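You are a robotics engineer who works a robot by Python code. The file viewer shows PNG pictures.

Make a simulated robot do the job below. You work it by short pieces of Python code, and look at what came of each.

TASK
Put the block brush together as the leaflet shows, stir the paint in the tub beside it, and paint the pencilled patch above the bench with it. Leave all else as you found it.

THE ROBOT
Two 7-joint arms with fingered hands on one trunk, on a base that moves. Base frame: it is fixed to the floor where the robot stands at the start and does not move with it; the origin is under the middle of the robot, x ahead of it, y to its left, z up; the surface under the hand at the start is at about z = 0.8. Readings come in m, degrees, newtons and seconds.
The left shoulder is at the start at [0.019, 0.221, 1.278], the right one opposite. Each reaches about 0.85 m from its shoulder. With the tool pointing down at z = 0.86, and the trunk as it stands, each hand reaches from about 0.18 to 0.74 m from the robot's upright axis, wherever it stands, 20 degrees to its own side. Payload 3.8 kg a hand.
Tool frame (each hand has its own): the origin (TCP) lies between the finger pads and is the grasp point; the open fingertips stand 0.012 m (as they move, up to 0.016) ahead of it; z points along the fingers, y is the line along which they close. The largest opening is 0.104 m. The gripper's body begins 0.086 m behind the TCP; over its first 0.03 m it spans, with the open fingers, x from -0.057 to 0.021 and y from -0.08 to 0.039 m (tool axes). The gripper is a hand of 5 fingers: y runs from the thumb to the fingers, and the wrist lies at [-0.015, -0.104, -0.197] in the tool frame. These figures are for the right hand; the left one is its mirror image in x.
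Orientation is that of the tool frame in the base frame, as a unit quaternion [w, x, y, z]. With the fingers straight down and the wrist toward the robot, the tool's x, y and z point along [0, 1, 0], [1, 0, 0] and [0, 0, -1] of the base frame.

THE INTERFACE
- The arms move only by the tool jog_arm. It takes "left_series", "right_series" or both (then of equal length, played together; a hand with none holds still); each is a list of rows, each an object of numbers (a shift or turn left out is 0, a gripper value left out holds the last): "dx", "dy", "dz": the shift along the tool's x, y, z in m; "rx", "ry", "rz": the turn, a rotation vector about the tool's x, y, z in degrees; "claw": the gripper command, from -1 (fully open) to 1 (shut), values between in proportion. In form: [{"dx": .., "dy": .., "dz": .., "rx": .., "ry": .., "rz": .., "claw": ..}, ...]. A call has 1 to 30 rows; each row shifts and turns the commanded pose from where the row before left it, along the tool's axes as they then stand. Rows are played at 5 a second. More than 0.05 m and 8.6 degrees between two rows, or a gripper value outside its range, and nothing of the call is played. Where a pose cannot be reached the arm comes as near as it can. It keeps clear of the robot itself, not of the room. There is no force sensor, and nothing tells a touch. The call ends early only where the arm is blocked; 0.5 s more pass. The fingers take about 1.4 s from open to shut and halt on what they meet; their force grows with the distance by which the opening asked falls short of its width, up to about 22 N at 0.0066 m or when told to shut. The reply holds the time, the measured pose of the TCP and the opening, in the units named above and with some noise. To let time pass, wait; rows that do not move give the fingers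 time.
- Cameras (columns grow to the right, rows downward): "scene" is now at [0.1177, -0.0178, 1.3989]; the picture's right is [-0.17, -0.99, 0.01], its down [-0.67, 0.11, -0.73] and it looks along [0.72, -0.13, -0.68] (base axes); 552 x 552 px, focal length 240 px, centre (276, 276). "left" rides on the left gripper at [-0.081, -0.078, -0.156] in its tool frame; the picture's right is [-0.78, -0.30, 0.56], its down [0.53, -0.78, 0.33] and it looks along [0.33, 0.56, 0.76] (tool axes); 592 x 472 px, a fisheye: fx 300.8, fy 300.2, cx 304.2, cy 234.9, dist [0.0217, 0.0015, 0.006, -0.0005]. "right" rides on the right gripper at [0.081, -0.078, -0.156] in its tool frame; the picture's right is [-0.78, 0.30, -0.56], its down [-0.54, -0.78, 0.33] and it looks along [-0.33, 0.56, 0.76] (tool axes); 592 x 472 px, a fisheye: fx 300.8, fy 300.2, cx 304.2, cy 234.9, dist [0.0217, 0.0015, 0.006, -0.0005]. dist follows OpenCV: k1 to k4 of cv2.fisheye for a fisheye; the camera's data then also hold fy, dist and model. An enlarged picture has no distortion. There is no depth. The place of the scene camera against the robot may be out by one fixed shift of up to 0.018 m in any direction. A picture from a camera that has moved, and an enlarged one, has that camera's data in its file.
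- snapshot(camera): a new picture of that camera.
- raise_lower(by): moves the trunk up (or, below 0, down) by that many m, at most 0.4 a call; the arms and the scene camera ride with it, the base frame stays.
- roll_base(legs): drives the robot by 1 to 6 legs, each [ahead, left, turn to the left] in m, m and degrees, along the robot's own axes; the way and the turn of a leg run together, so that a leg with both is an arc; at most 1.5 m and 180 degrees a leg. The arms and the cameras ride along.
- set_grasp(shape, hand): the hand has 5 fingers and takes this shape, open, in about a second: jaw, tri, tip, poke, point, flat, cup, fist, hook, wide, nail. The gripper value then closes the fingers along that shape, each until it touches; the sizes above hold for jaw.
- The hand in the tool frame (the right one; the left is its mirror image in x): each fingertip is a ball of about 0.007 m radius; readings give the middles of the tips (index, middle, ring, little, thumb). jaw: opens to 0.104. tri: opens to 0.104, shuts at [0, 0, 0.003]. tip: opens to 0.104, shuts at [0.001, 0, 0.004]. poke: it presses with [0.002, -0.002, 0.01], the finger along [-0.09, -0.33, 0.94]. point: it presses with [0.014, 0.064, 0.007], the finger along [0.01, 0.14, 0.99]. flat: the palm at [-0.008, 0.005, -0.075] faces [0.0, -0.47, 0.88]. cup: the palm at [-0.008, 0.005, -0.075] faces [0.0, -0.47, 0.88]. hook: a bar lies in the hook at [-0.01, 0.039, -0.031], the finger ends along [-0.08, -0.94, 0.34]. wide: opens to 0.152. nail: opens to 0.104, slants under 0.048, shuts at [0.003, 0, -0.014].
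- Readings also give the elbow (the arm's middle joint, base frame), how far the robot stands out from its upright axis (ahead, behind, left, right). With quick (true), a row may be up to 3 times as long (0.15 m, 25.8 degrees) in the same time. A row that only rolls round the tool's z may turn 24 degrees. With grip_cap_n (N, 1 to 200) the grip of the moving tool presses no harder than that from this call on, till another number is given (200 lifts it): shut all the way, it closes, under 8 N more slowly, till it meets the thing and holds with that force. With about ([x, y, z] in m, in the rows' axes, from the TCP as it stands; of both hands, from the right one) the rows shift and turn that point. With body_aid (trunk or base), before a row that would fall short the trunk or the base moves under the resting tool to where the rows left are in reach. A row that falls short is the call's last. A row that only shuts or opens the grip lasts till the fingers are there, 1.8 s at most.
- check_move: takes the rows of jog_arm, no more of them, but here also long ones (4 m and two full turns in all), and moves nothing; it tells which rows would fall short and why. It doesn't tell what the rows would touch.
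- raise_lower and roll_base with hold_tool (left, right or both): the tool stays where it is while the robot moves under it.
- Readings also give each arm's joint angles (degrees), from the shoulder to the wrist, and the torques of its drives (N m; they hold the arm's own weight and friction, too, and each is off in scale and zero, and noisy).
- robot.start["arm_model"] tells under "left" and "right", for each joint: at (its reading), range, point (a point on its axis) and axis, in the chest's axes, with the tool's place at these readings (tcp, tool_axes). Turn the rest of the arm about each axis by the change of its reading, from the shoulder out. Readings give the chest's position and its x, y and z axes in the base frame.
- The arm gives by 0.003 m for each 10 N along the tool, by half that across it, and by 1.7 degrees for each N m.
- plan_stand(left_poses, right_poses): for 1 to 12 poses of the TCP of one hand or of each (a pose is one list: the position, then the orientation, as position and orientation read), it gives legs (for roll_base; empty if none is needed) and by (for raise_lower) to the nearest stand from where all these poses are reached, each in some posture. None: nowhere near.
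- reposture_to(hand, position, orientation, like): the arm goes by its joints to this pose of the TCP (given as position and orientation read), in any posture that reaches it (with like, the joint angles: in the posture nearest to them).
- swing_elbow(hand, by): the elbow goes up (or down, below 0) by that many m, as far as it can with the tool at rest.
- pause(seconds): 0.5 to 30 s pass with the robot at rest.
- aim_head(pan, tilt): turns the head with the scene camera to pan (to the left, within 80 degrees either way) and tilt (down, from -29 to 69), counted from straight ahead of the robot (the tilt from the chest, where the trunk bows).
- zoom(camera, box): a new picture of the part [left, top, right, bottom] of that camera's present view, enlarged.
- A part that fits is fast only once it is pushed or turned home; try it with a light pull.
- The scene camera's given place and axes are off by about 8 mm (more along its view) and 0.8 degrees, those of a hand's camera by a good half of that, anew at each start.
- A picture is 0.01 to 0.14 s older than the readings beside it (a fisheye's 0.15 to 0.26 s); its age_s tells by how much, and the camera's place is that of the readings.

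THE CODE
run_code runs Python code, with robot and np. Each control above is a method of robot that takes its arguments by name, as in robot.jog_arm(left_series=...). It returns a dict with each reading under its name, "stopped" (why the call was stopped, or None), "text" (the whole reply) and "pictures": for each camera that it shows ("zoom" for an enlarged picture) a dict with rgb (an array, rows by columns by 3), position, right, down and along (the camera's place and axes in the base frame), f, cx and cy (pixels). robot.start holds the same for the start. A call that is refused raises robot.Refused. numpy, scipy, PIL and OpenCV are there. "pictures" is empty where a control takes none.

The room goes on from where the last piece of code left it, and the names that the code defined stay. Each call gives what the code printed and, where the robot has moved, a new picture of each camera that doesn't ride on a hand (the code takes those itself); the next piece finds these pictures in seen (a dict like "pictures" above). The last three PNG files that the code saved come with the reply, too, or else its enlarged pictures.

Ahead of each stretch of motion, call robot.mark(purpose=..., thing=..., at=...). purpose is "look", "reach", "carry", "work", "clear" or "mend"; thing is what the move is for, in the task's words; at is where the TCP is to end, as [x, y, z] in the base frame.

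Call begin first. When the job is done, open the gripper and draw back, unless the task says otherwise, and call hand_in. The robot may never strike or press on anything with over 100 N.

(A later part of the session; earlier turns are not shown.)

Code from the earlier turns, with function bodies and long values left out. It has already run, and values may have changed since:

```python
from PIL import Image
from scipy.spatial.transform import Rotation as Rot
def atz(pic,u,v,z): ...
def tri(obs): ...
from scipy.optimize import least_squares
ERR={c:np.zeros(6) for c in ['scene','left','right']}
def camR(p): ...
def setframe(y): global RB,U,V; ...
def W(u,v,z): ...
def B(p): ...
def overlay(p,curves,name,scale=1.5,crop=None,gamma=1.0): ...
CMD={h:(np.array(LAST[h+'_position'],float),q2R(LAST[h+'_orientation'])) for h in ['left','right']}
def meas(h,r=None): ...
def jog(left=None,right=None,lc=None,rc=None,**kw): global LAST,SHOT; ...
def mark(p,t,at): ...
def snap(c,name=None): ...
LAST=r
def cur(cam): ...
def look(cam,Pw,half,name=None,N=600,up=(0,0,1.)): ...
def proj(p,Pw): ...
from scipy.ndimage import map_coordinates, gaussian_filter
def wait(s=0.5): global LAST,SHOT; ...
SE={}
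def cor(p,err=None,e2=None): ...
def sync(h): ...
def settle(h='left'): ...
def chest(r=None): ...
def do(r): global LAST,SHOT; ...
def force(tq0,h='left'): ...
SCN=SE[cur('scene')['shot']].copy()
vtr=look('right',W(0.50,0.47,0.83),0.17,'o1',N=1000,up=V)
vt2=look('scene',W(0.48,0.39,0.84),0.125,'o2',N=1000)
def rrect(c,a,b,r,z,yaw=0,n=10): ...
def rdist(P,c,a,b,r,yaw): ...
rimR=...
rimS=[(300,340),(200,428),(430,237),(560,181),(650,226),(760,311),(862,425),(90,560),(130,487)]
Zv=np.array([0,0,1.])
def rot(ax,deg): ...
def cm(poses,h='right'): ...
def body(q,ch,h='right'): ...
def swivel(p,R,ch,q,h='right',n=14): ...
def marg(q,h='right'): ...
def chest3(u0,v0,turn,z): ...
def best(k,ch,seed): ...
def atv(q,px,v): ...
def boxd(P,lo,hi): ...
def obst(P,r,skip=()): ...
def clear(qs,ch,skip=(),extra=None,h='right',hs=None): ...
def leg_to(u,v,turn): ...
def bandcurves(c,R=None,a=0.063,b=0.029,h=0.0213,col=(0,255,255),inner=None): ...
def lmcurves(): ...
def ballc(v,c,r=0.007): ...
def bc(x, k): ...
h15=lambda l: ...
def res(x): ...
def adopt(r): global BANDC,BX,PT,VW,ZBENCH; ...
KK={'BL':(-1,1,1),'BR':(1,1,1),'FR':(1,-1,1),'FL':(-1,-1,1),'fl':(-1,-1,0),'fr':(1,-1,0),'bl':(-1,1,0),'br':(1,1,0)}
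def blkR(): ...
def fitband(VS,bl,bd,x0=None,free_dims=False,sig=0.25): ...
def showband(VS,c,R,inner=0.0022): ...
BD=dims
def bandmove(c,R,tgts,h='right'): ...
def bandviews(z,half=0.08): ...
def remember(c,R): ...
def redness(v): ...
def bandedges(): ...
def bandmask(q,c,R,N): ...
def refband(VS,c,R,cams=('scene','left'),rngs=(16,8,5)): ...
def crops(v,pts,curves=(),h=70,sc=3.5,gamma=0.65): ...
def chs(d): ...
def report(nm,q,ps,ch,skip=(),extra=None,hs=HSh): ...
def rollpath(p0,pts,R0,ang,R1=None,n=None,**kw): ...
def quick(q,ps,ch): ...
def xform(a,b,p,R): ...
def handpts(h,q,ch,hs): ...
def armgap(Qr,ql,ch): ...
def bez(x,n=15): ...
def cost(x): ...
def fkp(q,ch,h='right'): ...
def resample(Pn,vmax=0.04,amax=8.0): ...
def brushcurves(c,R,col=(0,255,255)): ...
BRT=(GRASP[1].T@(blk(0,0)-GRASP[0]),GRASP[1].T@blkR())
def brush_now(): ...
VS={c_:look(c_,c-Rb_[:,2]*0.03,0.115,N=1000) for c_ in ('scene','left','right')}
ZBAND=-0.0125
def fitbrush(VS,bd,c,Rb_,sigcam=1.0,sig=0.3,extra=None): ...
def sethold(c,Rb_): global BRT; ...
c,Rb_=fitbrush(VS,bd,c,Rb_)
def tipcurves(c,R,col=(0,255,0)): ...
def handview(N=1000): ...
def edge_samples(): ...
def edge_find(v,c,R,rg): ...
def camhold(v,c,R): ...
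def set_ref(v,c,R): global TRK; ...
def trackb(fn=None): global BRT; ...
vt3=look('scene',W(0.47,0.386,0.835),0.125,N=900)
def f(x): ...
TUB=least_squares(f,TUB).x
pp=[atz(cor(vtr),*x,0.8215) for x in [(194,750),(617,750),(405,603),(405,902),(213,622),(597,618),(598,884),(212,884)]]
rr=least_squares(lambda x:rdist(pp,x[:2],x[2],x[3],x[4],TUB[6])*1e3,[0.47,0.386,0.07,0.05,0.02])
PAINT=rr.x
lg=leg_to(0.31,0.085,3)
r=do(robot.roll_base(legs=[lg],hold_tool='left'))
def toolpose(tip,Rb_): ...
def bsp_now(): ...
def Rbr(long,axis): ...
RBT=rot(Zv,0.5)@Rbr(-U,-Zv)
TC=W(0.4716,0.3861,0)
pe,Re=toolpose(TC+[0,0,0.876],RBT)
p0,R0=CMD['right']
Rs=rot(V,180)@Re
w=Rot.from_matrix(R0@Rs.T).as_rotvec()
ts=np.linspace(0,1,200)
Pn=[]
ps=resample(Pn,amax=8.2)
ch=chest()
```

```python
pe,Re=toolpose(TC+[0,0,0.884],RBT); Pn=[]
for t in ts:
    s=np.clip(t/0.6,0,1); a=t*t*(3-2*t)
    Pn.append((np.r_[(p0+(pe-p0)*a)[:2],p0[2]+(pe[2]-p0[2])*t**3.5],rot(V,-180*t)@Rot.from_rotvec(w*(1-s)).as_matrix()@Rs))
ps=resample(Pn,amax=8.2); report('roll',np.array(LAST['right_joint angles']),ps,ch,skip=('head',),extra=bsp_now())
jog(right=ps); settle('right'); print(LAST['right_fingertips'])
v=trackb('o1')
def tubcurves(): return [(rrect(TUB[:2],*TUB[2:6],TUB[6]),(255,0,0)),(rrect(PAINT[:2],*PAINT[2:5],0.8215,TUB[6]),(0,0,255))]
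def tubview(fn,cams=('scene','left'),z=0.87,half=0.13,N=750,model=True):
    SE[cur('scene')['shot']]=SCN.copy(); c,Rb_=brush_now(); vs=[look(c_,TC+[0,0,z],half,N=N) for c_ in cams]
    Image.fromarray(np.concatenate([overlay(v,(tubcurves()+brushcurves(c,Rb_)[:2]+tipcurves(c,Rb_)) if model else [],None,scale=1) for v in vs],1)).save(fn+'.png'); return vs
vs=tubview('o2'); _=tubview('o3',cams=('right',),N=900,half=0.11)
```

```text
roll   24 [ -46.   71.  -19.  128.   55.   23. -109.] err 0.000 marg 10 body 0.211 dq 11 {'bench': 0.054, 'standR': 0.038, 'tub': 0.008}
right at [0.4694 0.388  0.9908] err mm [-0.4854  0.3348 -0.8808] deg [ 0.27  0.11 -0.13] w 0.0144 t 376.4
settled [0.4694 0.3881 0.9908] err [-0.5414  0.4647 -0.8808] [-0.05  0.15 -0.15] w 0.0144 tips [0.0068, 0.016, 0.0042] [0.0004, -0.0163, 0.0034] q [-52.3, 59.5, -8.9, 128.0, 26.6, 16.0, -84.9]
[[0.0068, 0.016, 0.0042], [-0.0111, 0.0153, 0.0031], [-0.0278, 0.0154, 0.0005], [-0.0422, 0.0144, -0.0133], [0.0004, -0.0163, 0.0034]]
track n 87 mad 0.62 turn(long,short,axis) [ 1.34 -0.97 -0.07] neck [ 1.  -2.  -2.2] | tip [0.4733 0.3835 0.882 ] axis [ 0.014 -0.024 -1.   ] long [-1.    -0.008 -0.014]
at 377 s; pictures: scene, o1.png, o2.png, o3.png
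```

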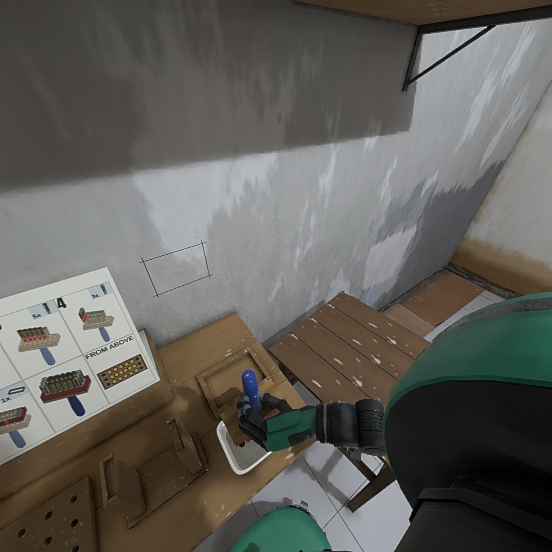

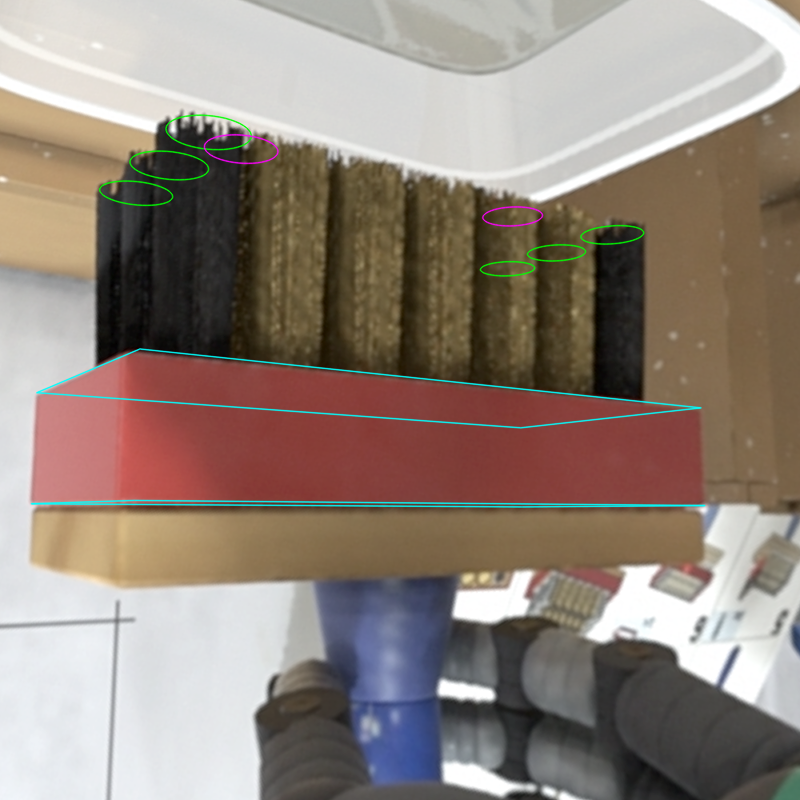

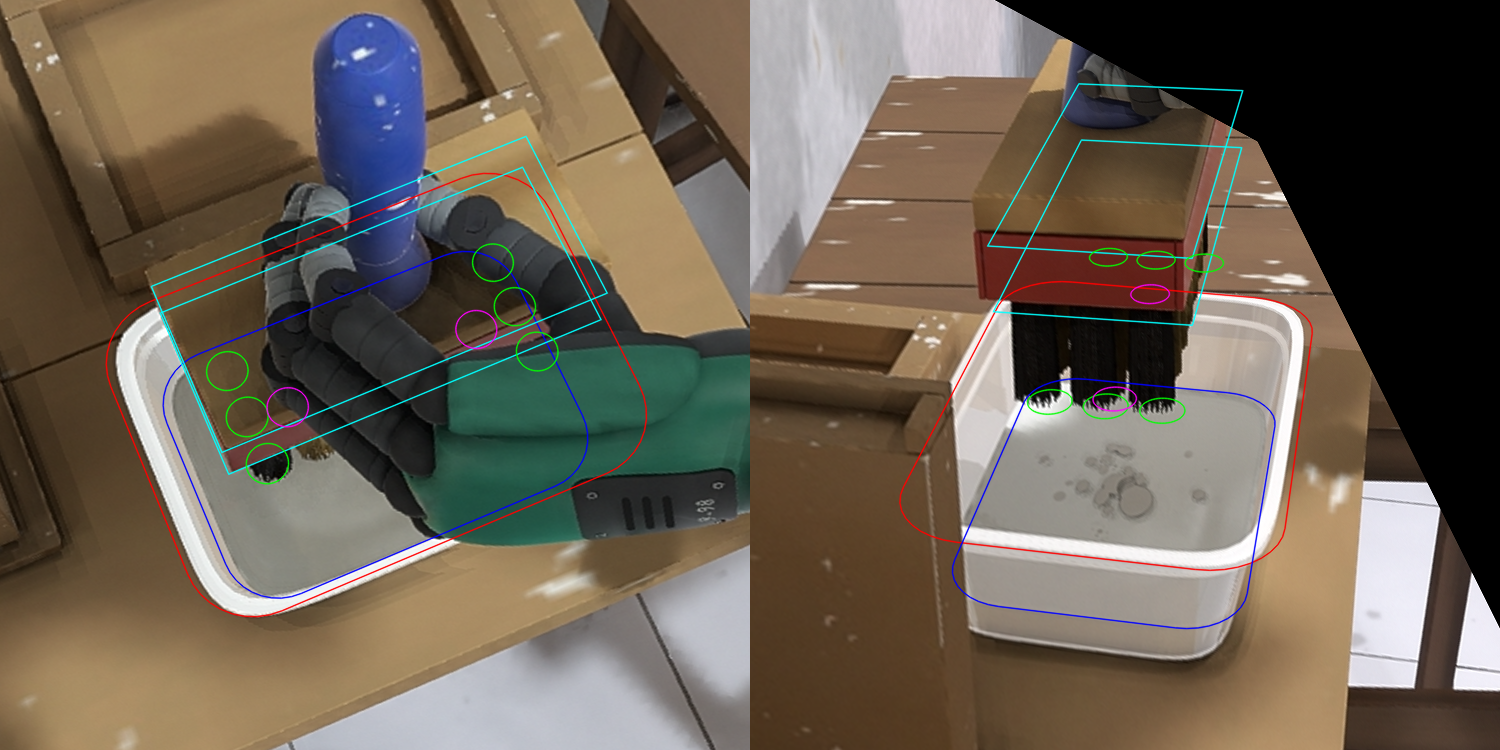

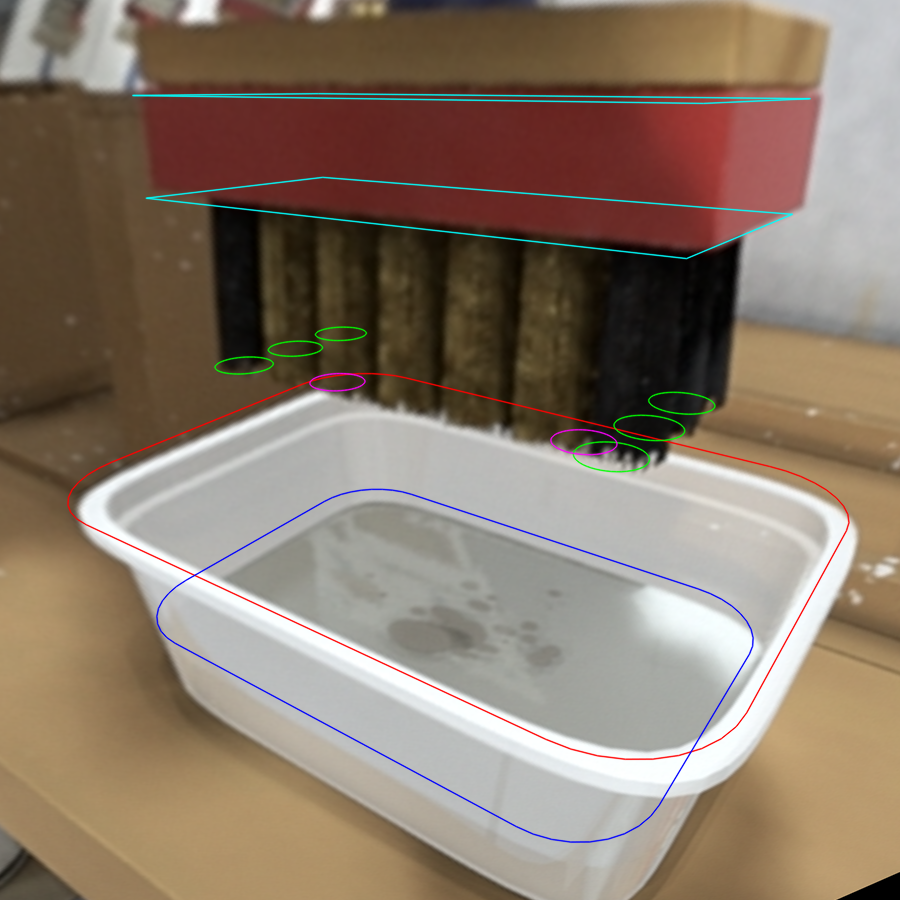

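```python
vR=_[0]; vS,vL=vs
g_=lambda v,g=1.0:(255*(v['rgb']/255.)**g).astype(np.uint8)
Image.fromarray(g_(vR)).save('o1.png')
vL2=look('left',TC+[0,0,0.865],0.095,'o2',N=1000); vS2=look('scene',TC+[0,0,0.86],0.115,'o3',N=1000)
```

```text
at 377 s; pictures: o1.png, o2.png, o3.png
```

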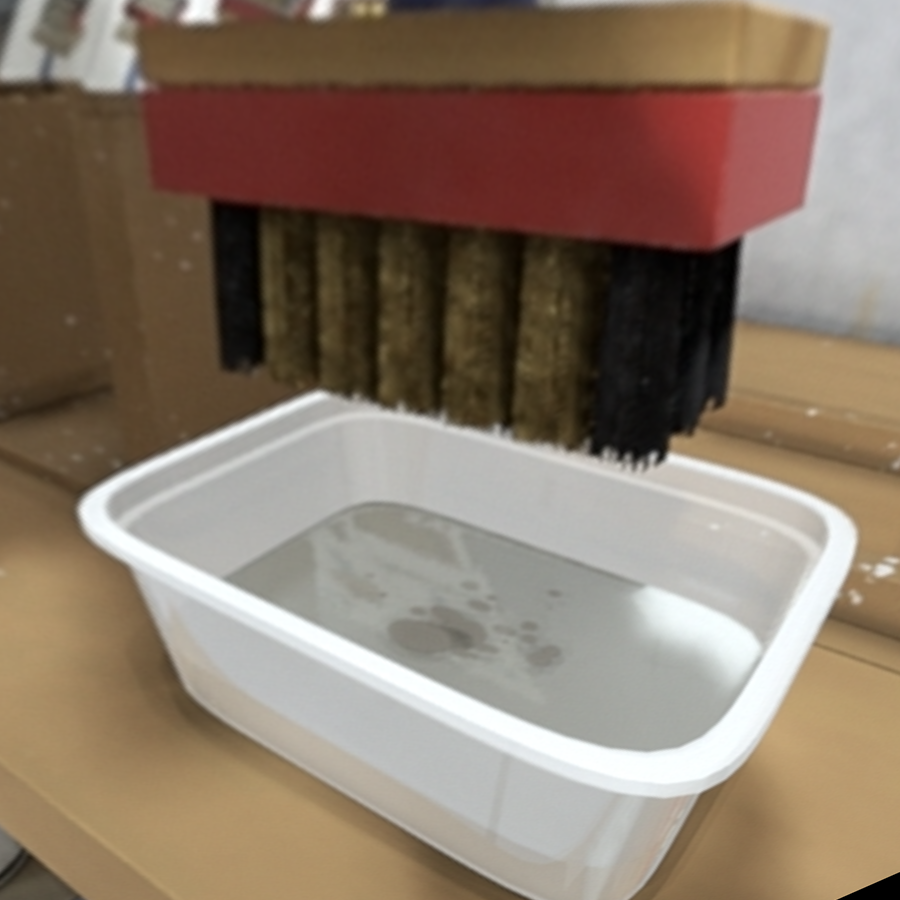

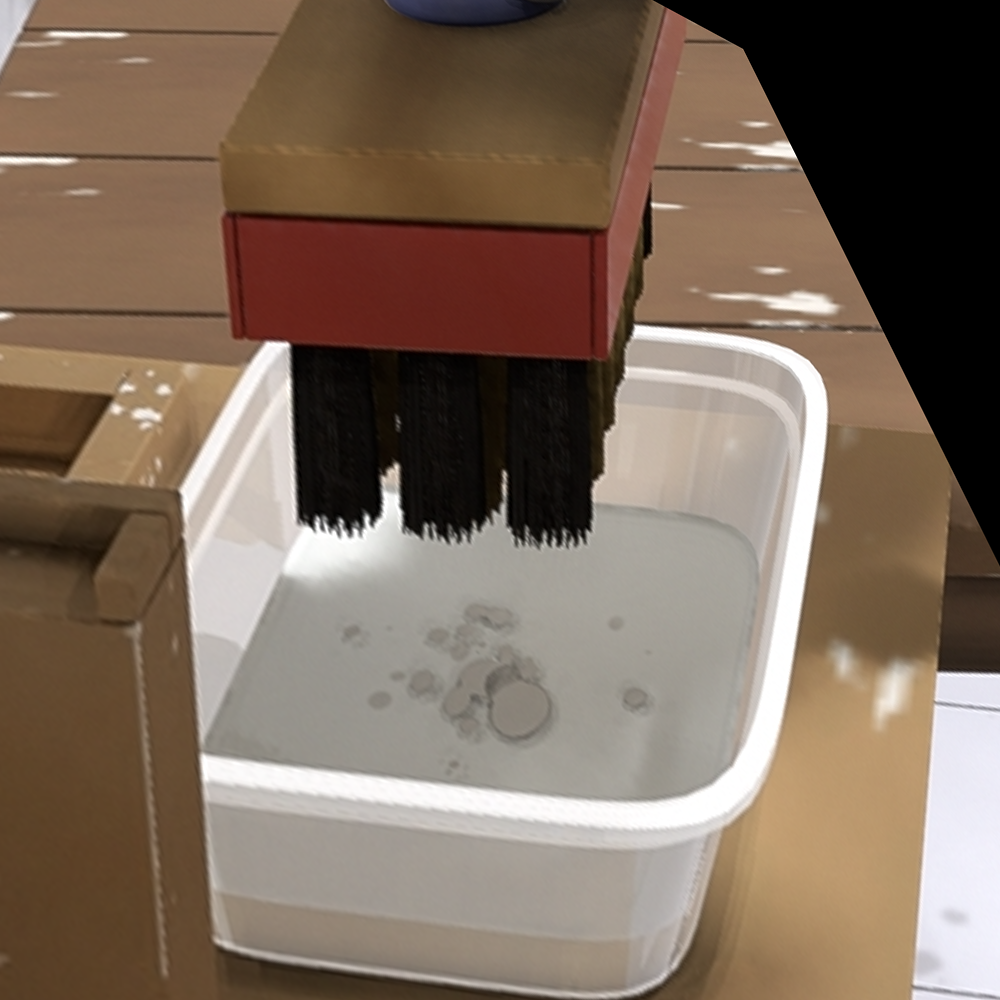

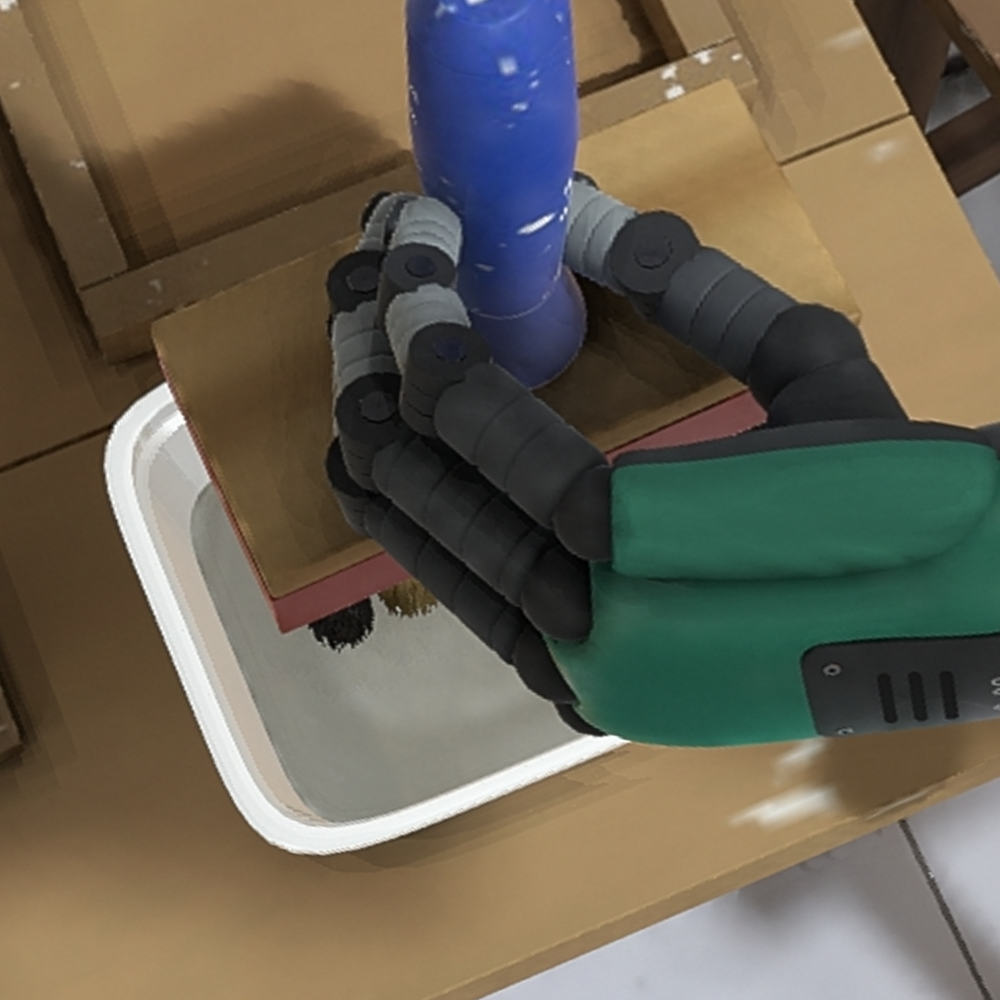

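```python
SP={'A':[(vt2,437,460),(vtr,446,660),(vR,554,594),(vL2,351,633),(vt3,415,374)],'B':[(vt2,566,637),(vtr,411,840),(vL2,635,699),(vt3,525,536)],'C':[(vt2,615,559),(vtr,484,817),(vL2,616,623),(vt3,572,467)],'D':[(vt2,482,600),(vtr,386,773),(vR,420,636),(vL2,521,708),(vt3,453,501)],'E':[(vt2,402,537),(vtr,381,692),(vR,470,585),(vL2,380,700),(vt3,382,442)]}
PB=[(vR,[(300,532),(375,502),(500,537),(640,584)]),(vL2,[(650,508),(745,540),(745,660),(250,640)]),(vS2,[(190,520),(230,660),(290,790)]),(vtr,[(194,750),(617,750),(405,603),(405,902),(213,622),(597,618),(598,884),(212,884)])]
BT=[(vL2,[(400,975),(250,950),(560,996)]),(vR,[(300,772),(450,857),(200,705)])]
BC=[(vR,dict(fl=(729,90),FL=(714,250),bl=(822,94),BL=(803,207),fr=(143,92),FR=(156,190))),(vL2,dict(br=(223,214),BR=(234,338),fr=(608,232),FR=(606,360))),(vS2,dict(FR=(283,634),fr=(272,603)))]
vl_=[vt2,vtr,vt3,vR,vL2,vS2]; sh_=[v['shot'] for v in vl_]; c0,R0b=brush_now()
def unpack(x): return c0+x[:3]*1e-3,Rot.from_rotvec(np.radians(x[3:6])).as_matrix()@R0b
def f(x):
    c,R=unpack(x); zp=x[6]*1e-3; zb=x[7]*1e-3; pc=x[8:13]*1e-3; sp=x[13:23].reshape(5,2)*1e-3; E=x[23:].reshape(-1,6); out=list((E/np.array([1.2,1.2,1.2,2,2,3])).ravel())+list((x[:3])/2.5)
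    Q={s:cor(v,ERR[v['cam']]+(SCN if v['cam']=='scene' else 0)+E[i]*1e-3) for i,(s,v) in enumerate(zip(sh_,vl_))}
    def qq(v): q=dict(Q[v['shot']]); return q
    def add(v,P,px,sig=0.35): q=qq(v); out.extend((proj(q,P)[0]-px)*np.linalg.norm(P-q['position'])/v['f']*1e3/sig)
    for i,k in enumerate(SP):
        for v,a,b in SP[k]: add(v,W(*sp[i],zp),(a,b))
    for v,l in PB: out.extend(rdist([atz(qq(v),*px,zp) for px in l],pc[:2],pc[2],pc[3],pc[4],0.008)*1e3/0.6)
    for v,l in BT: out.extend(rdist([atz(qq(v),*px,zb) for px in l],pc[:2],pc[2]-0.0012,pc[3]-0.0012,pc[4],0.008)*1e3/1.0)
    for v,d in BC:
        for k,px in d.items(): add(v,c+R@(np.array(KK[k])*BD+[0,0,ZBAND]),px)
    return np.array(out)
x0=np.r_[np.zeros(6),821,801,PAINT*1e3,484,416,472,356,497,363,463,378,461,405,np.zeros(36)]
r=least_squares(f,x0,loss='soft_l1',f_scale=1.5); sd=np.sqrt(np.diag(np.linalg.inv(r.jac.T@r.jac)))
c,Rb_=unpack(r.x); print('brush moved',B(r.x[:3]).round(1),B(r.x[3:6]).round(2),'tip',B(c+Rb_[:,2]*0.056).round(4),'axis',B(Rb_[:,2]).round(3),'long',B(Rb_[:,0]).round(3))
print('paint z, bottom z',r.x[6:8].round(1),'paint',r.x[8:13].round(1),'rms %.2f'%np.sqrt(np.mean(r.fun**2)),sd[:10].round(1)); print(sh_); print(r.x[23:].reshape(-1,6).round(1))
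```

```text
brush moved [0.  2.4 2.7] [-0.01 -0.04  1.36] tip [0.4734 0.3858 0.8847] axis [ 0.016 -0.024 -1.   ] long [-0.999 -0.031 -0.015]
paint z, bottom z [819.3 804.5] paint [472.7 386.2  71.3  49.9  20.9] rms 0.71 [0.8 0.8 1.2 0.3 0.3 0.3 1.3 1.5 0.9 0.9]
['scene283', 'right283', 'scene317', 'right320', 'left320', 'scene320']
[[ 0.4  0.4 -0.4 -1.   1.2  0. ]
 [ 0.2  0.3  1.6  0.7  0.9 -1.9]
 [ 0.2  0.3 -0.3 -0.8  0.7  0.1]
 [ 2.1 -0.3  1.2  0.4  1.5 -3.2]
 [ 1.3  0.5  0.3 -0.1  2.7  2. ]
 [-0.4 -0.7  0.3  0.8 -0.8  2.2]]
at 377 s; pictures: none, as the robot has not moved
```

```python
sethold(c,Rb_)
SE[vR['shot']]=r.x[23:].reshape(-1,6)[3]*1e-3
vh=look('right',c+Rb_[:,2]*0.01,0.085,N=1000,up=Rb_[:,2]); set_ref(vh,c,Rb_)
PAINT=r.x[8:13]*1e-3; TC=W(PAINT[0],PAINT[1],0); TUB[:2]=PAINT[:2]; TUB[5]=0.8562; ZP=0.8193
def offs(): return CMD['right'][0]-meas('right')[0]
ZD=0.806
def loop(k,n=8,a=0.009,b=0.018,ph=np.pi/2): t=ph+2*np.pi*k/n; return toolpose(TC+W(a*np.cos(t),b*np.sin(t),ZD),RBT)
ps=[toolpose(TC+[0,0,z],RBT) for z in (0.865,0.84,0.818)]+[toolpose(TC+W(0.003,0.006,0.808),RBT)]+[loop(k) for k in range(25)]
print(len(ps),cm(ps)); tq0=np.array(LAST['right_joint torques'])
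mark('work','paint',ps[-1][0])
jog(right=ps); print(LAST['right_fingertips']); wait()
v=trackb()
vs=tubview('o1',cams=('left',),z=0.835,half=0.075,N=900,model=False); vs=tubview('o2',cams=('right',),z=0.84,half=0.10,N=900,model=False); vs=tubview('o3',cams=('scene',),z=0.84,half=0.115,N=800)
```

```text
in tool [49.2  0.9 10.4] axis [0.976 0.064 0.209] neck [-2.1 -2.5 -0.5]
ref 92 92 4.406206253528209
29 every row is in reach
right fingertips at the last pose, as now bent (base frame): [[0.544, -0.274, 0.904], [0.548, -0.273, 0.921], [0.547, -0.271, 0.939], [0.538, -0.276, 0.955], [0.56, -0.301, 0.912]]
right at [0.4723 0.4042 0.9107] err mm [ 2.0357  0.3245 -1.5034] deg [-0.05 -0.02  0.03] w 0.0001 t 383.2
[[0.0063, 0.0084, 0.0038], [-0.0112, 0.0048, 0.0036], [-0.0269, 0.0097, 0.0004], [-0.0422, 0.0073, -0.012], [0.0005, -0.0048, 0.0017]]
track n 81 mad 0.84 turn(long,short,axis) [-21.31   2.08 -10.35] neck [-1.6  4.4  3.8] | tip [0.4593 0.4462 0.81  ] axis [-0.071  0.357 -0.932] long [-0.982 -0.191  0.002]
at 384 s; pictures: scene, o1.png, o2.png, o3.png
```

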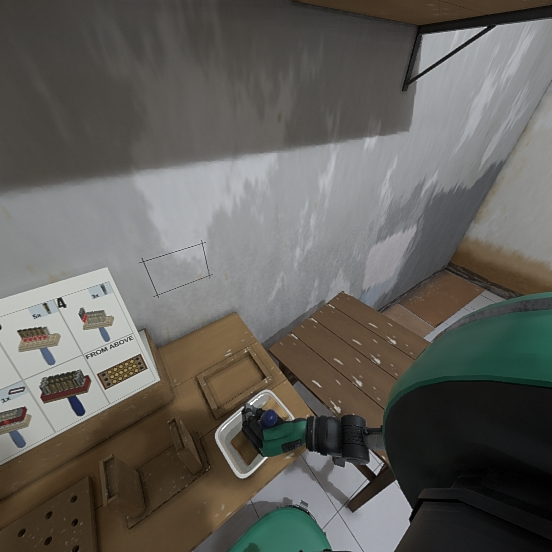

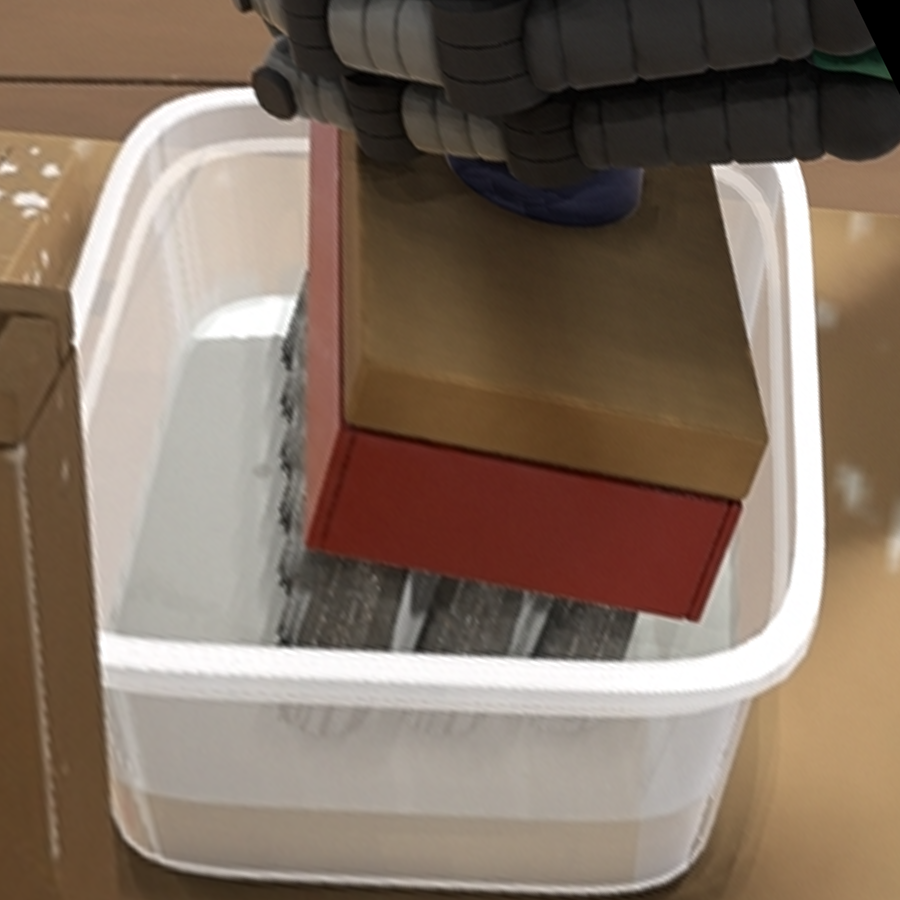

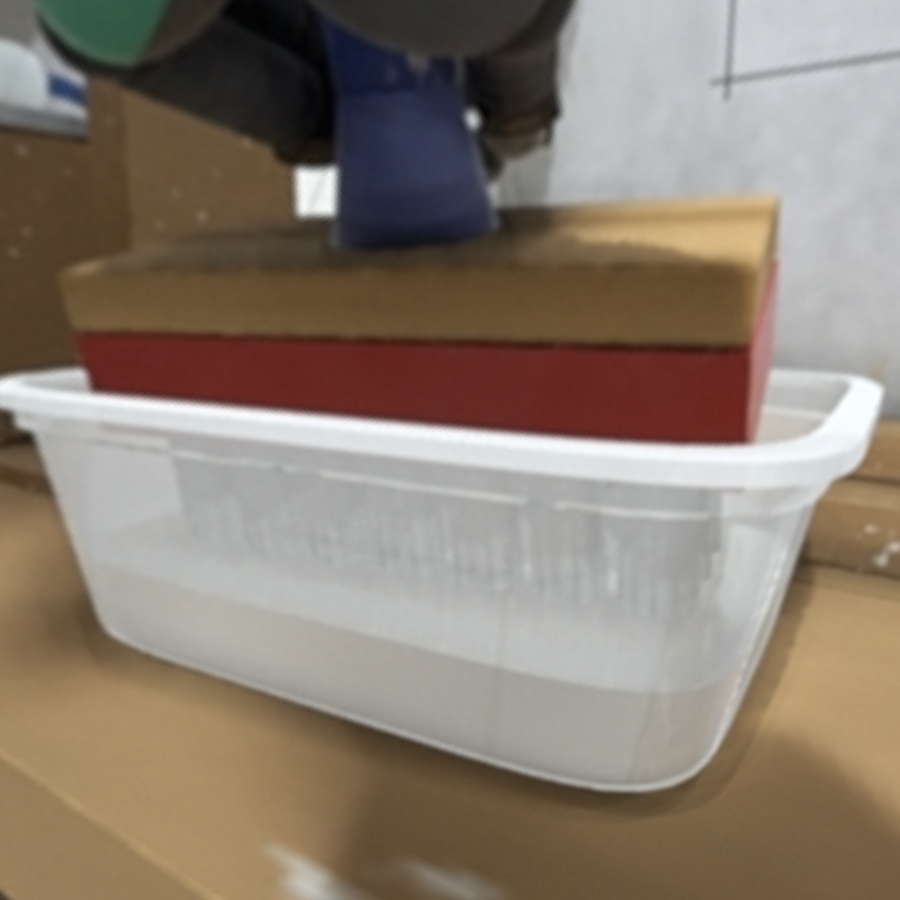

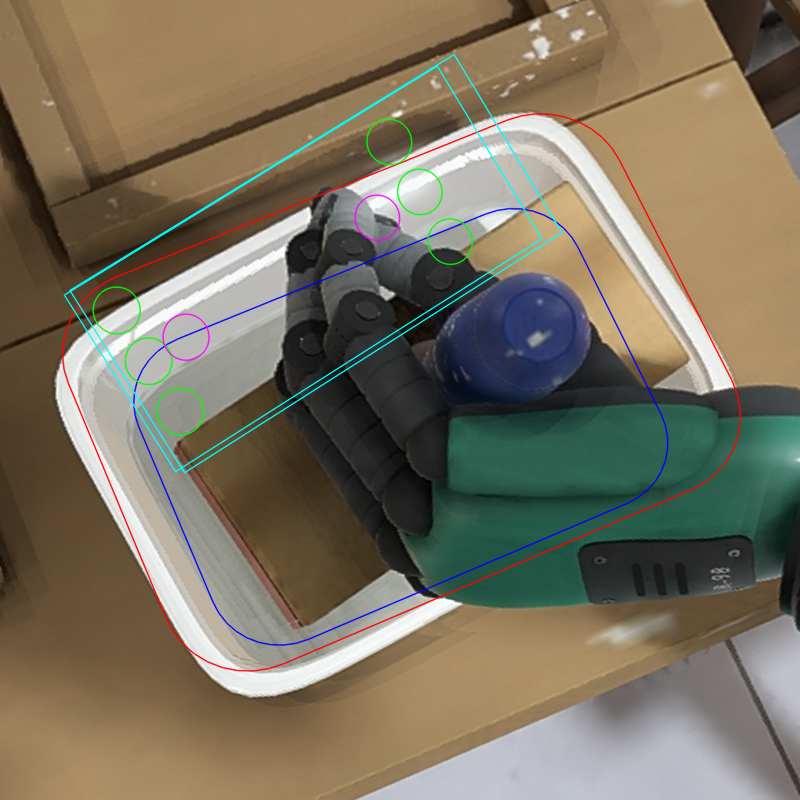

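```python
SE[cur('scene')['shot']]=SCN.copy(); SE[cur('right')['shot']]=np.zeros(6)
snap('right','o1')
vL3=look('left',TC+[0,0,0.90],0.125,'o2',N=1000); vS3=look('scene',TC+W(0,-0.01,0.89),0.115,'o3',N=1000)
vR3=look('right',TC+W(0,-0.005,0.875),0.10,N=1000)
print(LAST['right_joint angles'],LAST['right_joint torques'],tq0,force(tq0,'right').round(1))
```

```text
[-33.3, 52.4, -27.0, 109.1, 20.0, 23.7, -81.9] [2.95, 5.65, 3.54, 5.75, 0.03, 1.15, 0.22] [ 2.88  5.15  4.36  6.98 -0.01  1.62  0.14] [-0.7  1.6 -3.5]
at 384 s; pictures: o1.png, o2.png, o3.png
```

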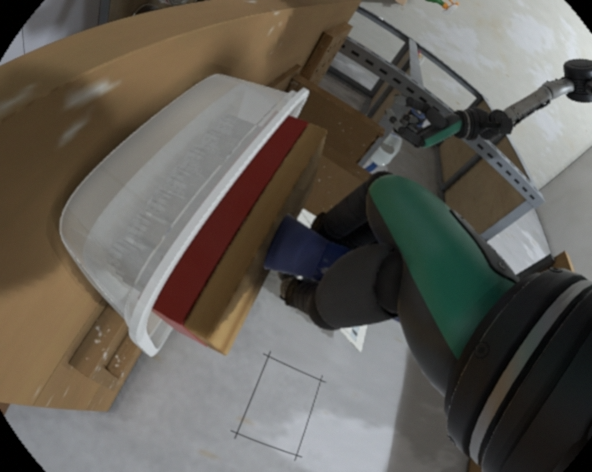

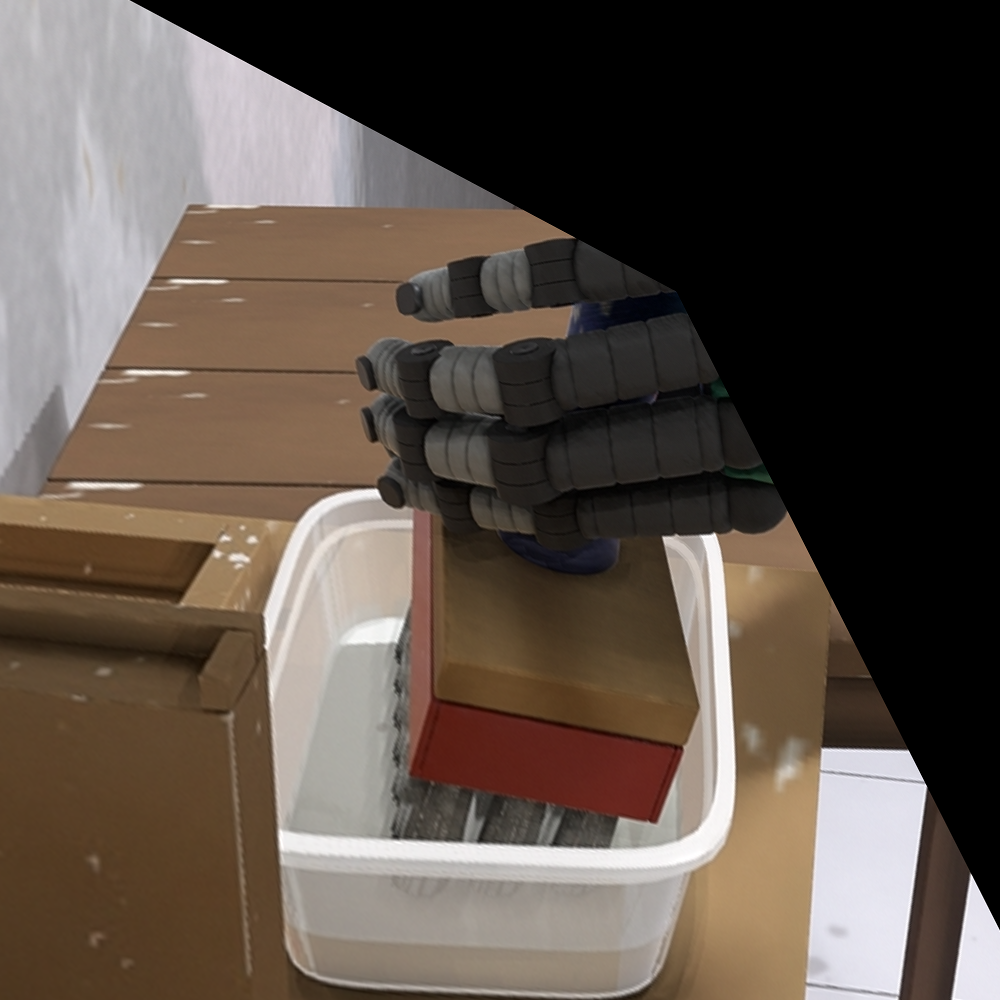

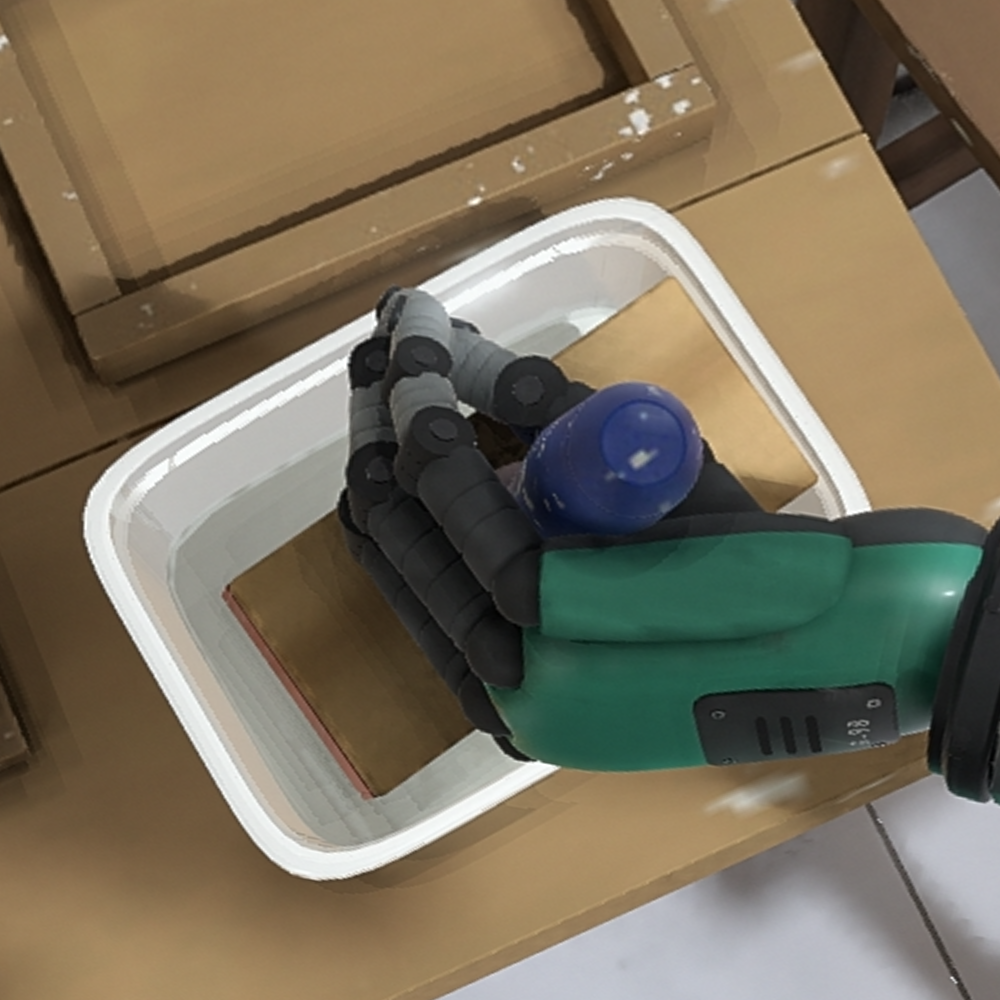

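```python
vR4=look('right',TC+[0,0,0.84],0.10,N=900)
KK.update({'kbl':(-0.99,0.985,-0.5),'kbr':(0.99,0.985,-0.5),'kfl':(-0.99,-0.985,-0.5),'kfr':(0.99,-0.985,-0.5)})
VS={'left':vL3,'scene':vS3,'right':vR4}
bd={'left':dict(br=(436,699),BR=(411,777),fr=(682,745),FR=(657,822)),'scene':dict(kbr=(230,586),kbl=(672,276),kfl=(818,484),kfr=(378,795)),'right':dict(fl=(750,349),bl=(778,259),fr=(76,333))}
cg=TC+W(0,-0.01,0.86); cF,RF=fitbrush(VS,bd,cg,rot(U,14)@rot(Zv,10)@RBT)
p,R=meas('right')
def describe(c,Rb_):
    print('axis',B(Rb_[:,2]).round(3),'tilt',np.degrees(np.arccos(-Rb_[2,2])).round(1),'long',B(Rb_[:,0]).round(3))
    for nm,P in [('mid tips',(0,0,0.056)),('front row',(0,-0.0179,0.0495)),('front edge',(0,-0.0249,0.0495)),('mid front edge',(0,-0.007,0.056)),('back row',(0,0.0179,0.0495)),('neck',(0,0,-0.0525)),('thick',(0,0,-0.10)),('end',(0,0,-0.147))]:
        X=c+Rb_@np.array(P); print('  %-14s'%nm,B(X).round(4),'tool',((R.T@(X-p))*1e3).round(0))
describe(cF,RF)
rim=[(84,530),(130,445),(350,322),(500,235),(620,197),(680,222),(800,395),(160,715),(320,880),(450,822)]
rr=least_squares(lambda x:rdist([atz(cor(vS3),*px,0.855) for px in rim],x[:2],TUB[2],TUB[3],TUB[4],x[2])*1e3,[0.47,0.386,0.05]); print('tub',rr.x.round(4),np.degrees(rr.x[2]),rr.fun.round(1))
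Image.fromarray(np.concatenate([overlay(VS[c_],brushcurves(cF,RF)+tipcurves(cF,RF)+[(rrect(rr.x[:2],*TUB[2:6],rr.x[2]),(255,0,0))],None,scale=0.75) for c_ in ('scene','left')],1)).save('o1.png')
```

```text
brush [0.4751 0.3752 0.8631] moved [ 2.5 -0.9  3.1] turned [-0.23  2.4   1.97] rms 1.03 sd [1.   0.89 1.15 0.29 0.27 0.2 ]
[[ 0.8  0.4 -0.3  0.3  1.4  3. ]
 [-0.3  0.1  2.2  1.3 -0.6  1.6]
 [ 1.7  0.3  0.4 -0.2  0.8 -0.4]]
axis [-0.049  0.237 -0.97 ] tilt 14.0 long [-0.978 -0.211 -0.002]
  mid tips       [0.4724 0.3885 0.8088] tool [102.   8.   6.]
  front row      [0.4764 0.37   0.8108] tool [105.   7. -13.]
  front edge     [0.4778 0.3633 0.8091] tool [108.   6. -19.]
  mid front edge [0.4738 0.3819 0.8071] tool [106.   8.  -0.]
  back row       [0.469  0.4039 0.8194] tool [89.  9. 19.]
  neck           [0.4777 0.3628 0.9141] tool [  5.  -0. -42.]
  thick          [0.48   0.3515 0.9602] tool [-37.  -4. -62.]
  end            [0.4823 0.3403 1.0058] tool [-79.  -8. -83.]
tub [0.4697 0.3869 0.1197] 6.855813095413696 [-1.7 -0.7 -0.3  0.8 -0.3  0.7  0.4  2.4 -0.1 -0.9]
at 384 s; pictures: o1.png
```

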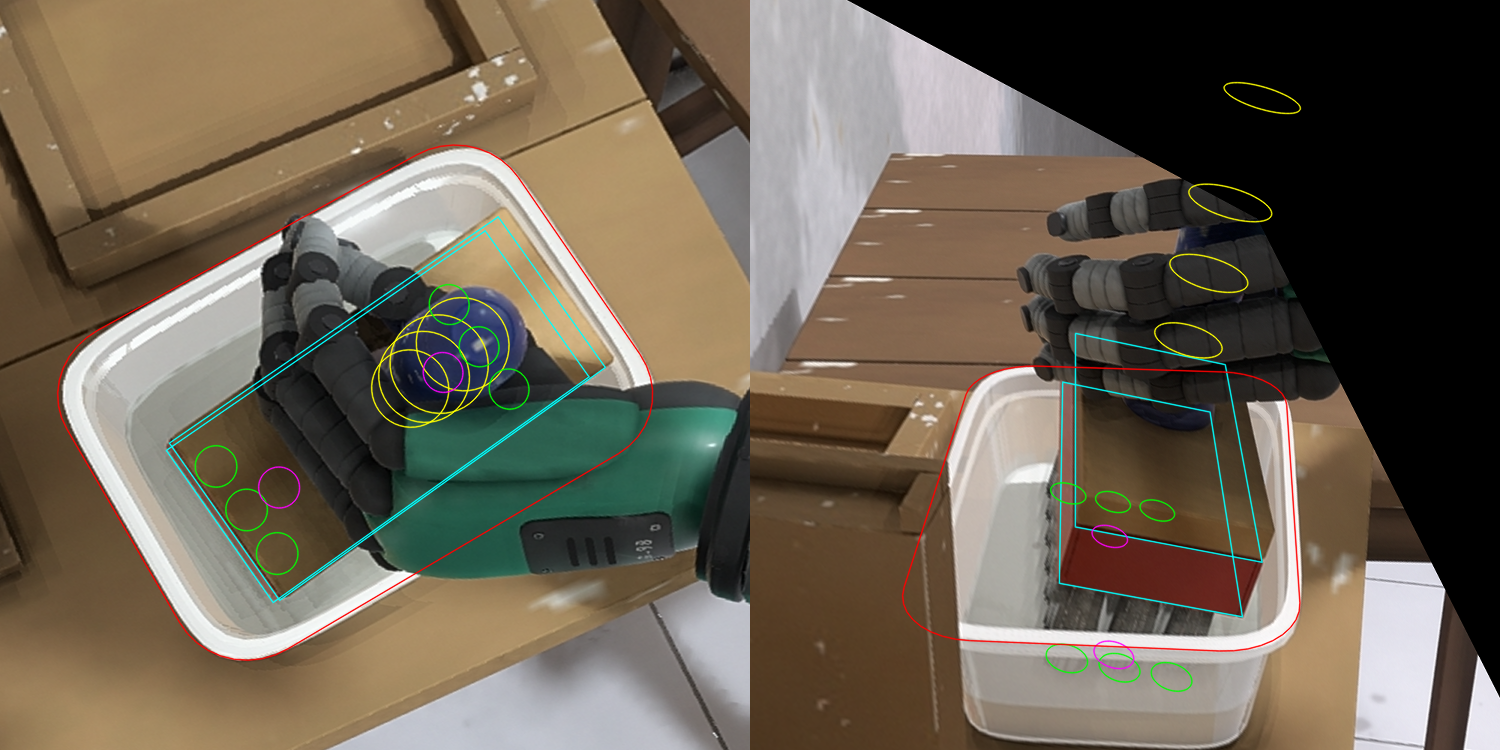

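```python
TUB[:2]=rr.x[:2]; TUB[6]=rr.x[2]; PAINT[:2]=rr.x[:2]; TC=W(*rr.x[:2],0)
mark('mend','block brush',CMD['left'][0])
r=do(robot.set_grasp(shape='hook',hand='left')); print(r['left_fingertips'],r['left_gripper_width'],r['text'][:200])
pl,Rl=meas('left')
h1=look('left',pl+Rl@[0,0.01,-0.045],0.075,N=700); h2=look('right',pl+Rl@[0,0.01,-0.045],0.09,N=700)
Image.fromarray(np.concatenate([g_(h1,0.6),g_(h2,0.6)],1)).save('o1.png'); HOOK_OPEN=np.array(r['left_fingertips'])
```

```text
[[-0.0084, 0.0333, -0.0155], [0.0102, 0.039, -0.0086], [0.0282, 0.0342, -0.0131], [0.048, 0.0249, -0.0275], [-0.0479, 0.0489, -0.0416]] 0.0401 time_s: 385.3
left_position: [0.3964, 0.1409, 0.9706]
left_orientation: [0.002, 0.744, 0.668, 0.0]
left_gripper_width: 0.0401
left_shape: hook
left_fingertips: [[-0.0084, 0.0333, -0.0155], [0.0102, 0.
at 385 s; pictures: scene, o1.png
```

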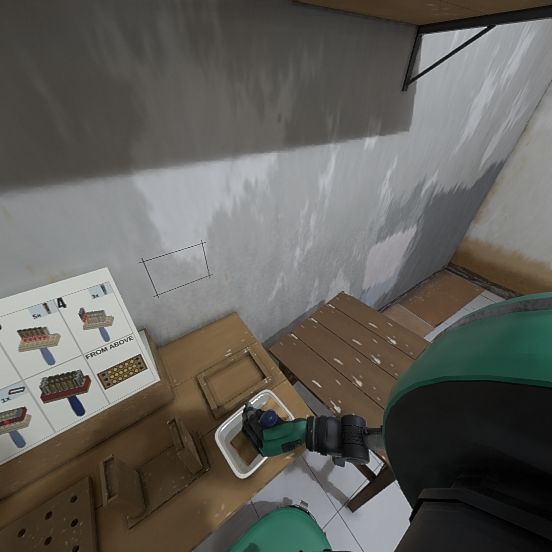

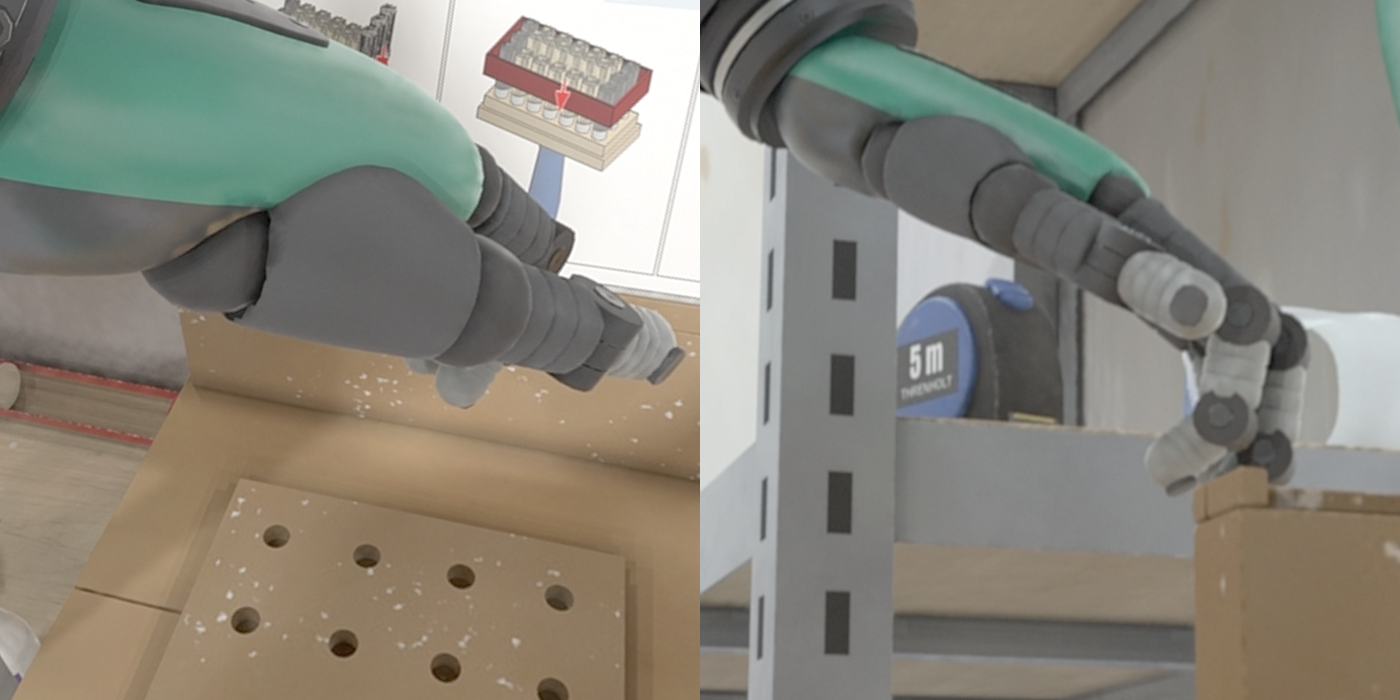

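```python
HK=[]
for cl in (0.0,1.0):
    jog(left=[CMD['left']],lc=[cl]); print(cl,LAST['left_fingertips'],LAST['left_gripper_width']); wait(); HK.append(np.array(LAST['left_fingertips']))
    pl,Rl=meas('left'); h2=look('right',pl+Rl@[0,0.02,-0.05],0.06,N=700); HK.append(h2)
def grid2(p,R,x=0):
    cs=[]
    for y in np.arange(-0.04,0.081,0.02): cs.append((p+np.array([[x,y,-0.10],[x,y,0.0]])@R.T,(255,255,0) if abs(y)>1e-6 else (255,0,0)))
    for z in np.arange(-0.10,0.001,0.02): cs.append((p+np.array([[x,-0.04,z],[x,0.08,z]])@R.T,(255,255,0) if abs(z)>1e-6 else (255,0,0)))
    return cs
Image.fromarray(np.concatenate([overlay(h,grid2(pl,Rl,-0.008),None,scale=1,gamma=0.6) for h in (HK[1],HK[3])],1)).save('o1.png')
```

```text
left at [0.0156 0.4204 0.9706] err mm [0.4826 0.1309 0.2   ] deg [0. 0. 0.] w 0.0204 t 386.7
0.0 [[-0.0064, 0.0122, -0.0331], [0.0101, 0.0129, -0.0277], [0.0274, 0.0086, -0.0326], [0.0449, 0.004, -0.0442], [-0.0434, 0.0509, -0.0433]] 0.0204
left at [0.0156 0.4204 0.9706] err mm [0.4826 0.1309 0.2   ] deg [0. 0. 0.] w 0.0032 t 390.3
1.0 [[-0.0066, 0.0042, -0.053], [0.0105, 0.0044, -0.0505], [0.0267, -0.0002, -0.055], [0.0453, -0.0024, -0.0579], [-0.0393, 0.0525, -0.0441]] 0.0032
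at 391 s; pictures: scene, o1.png
```

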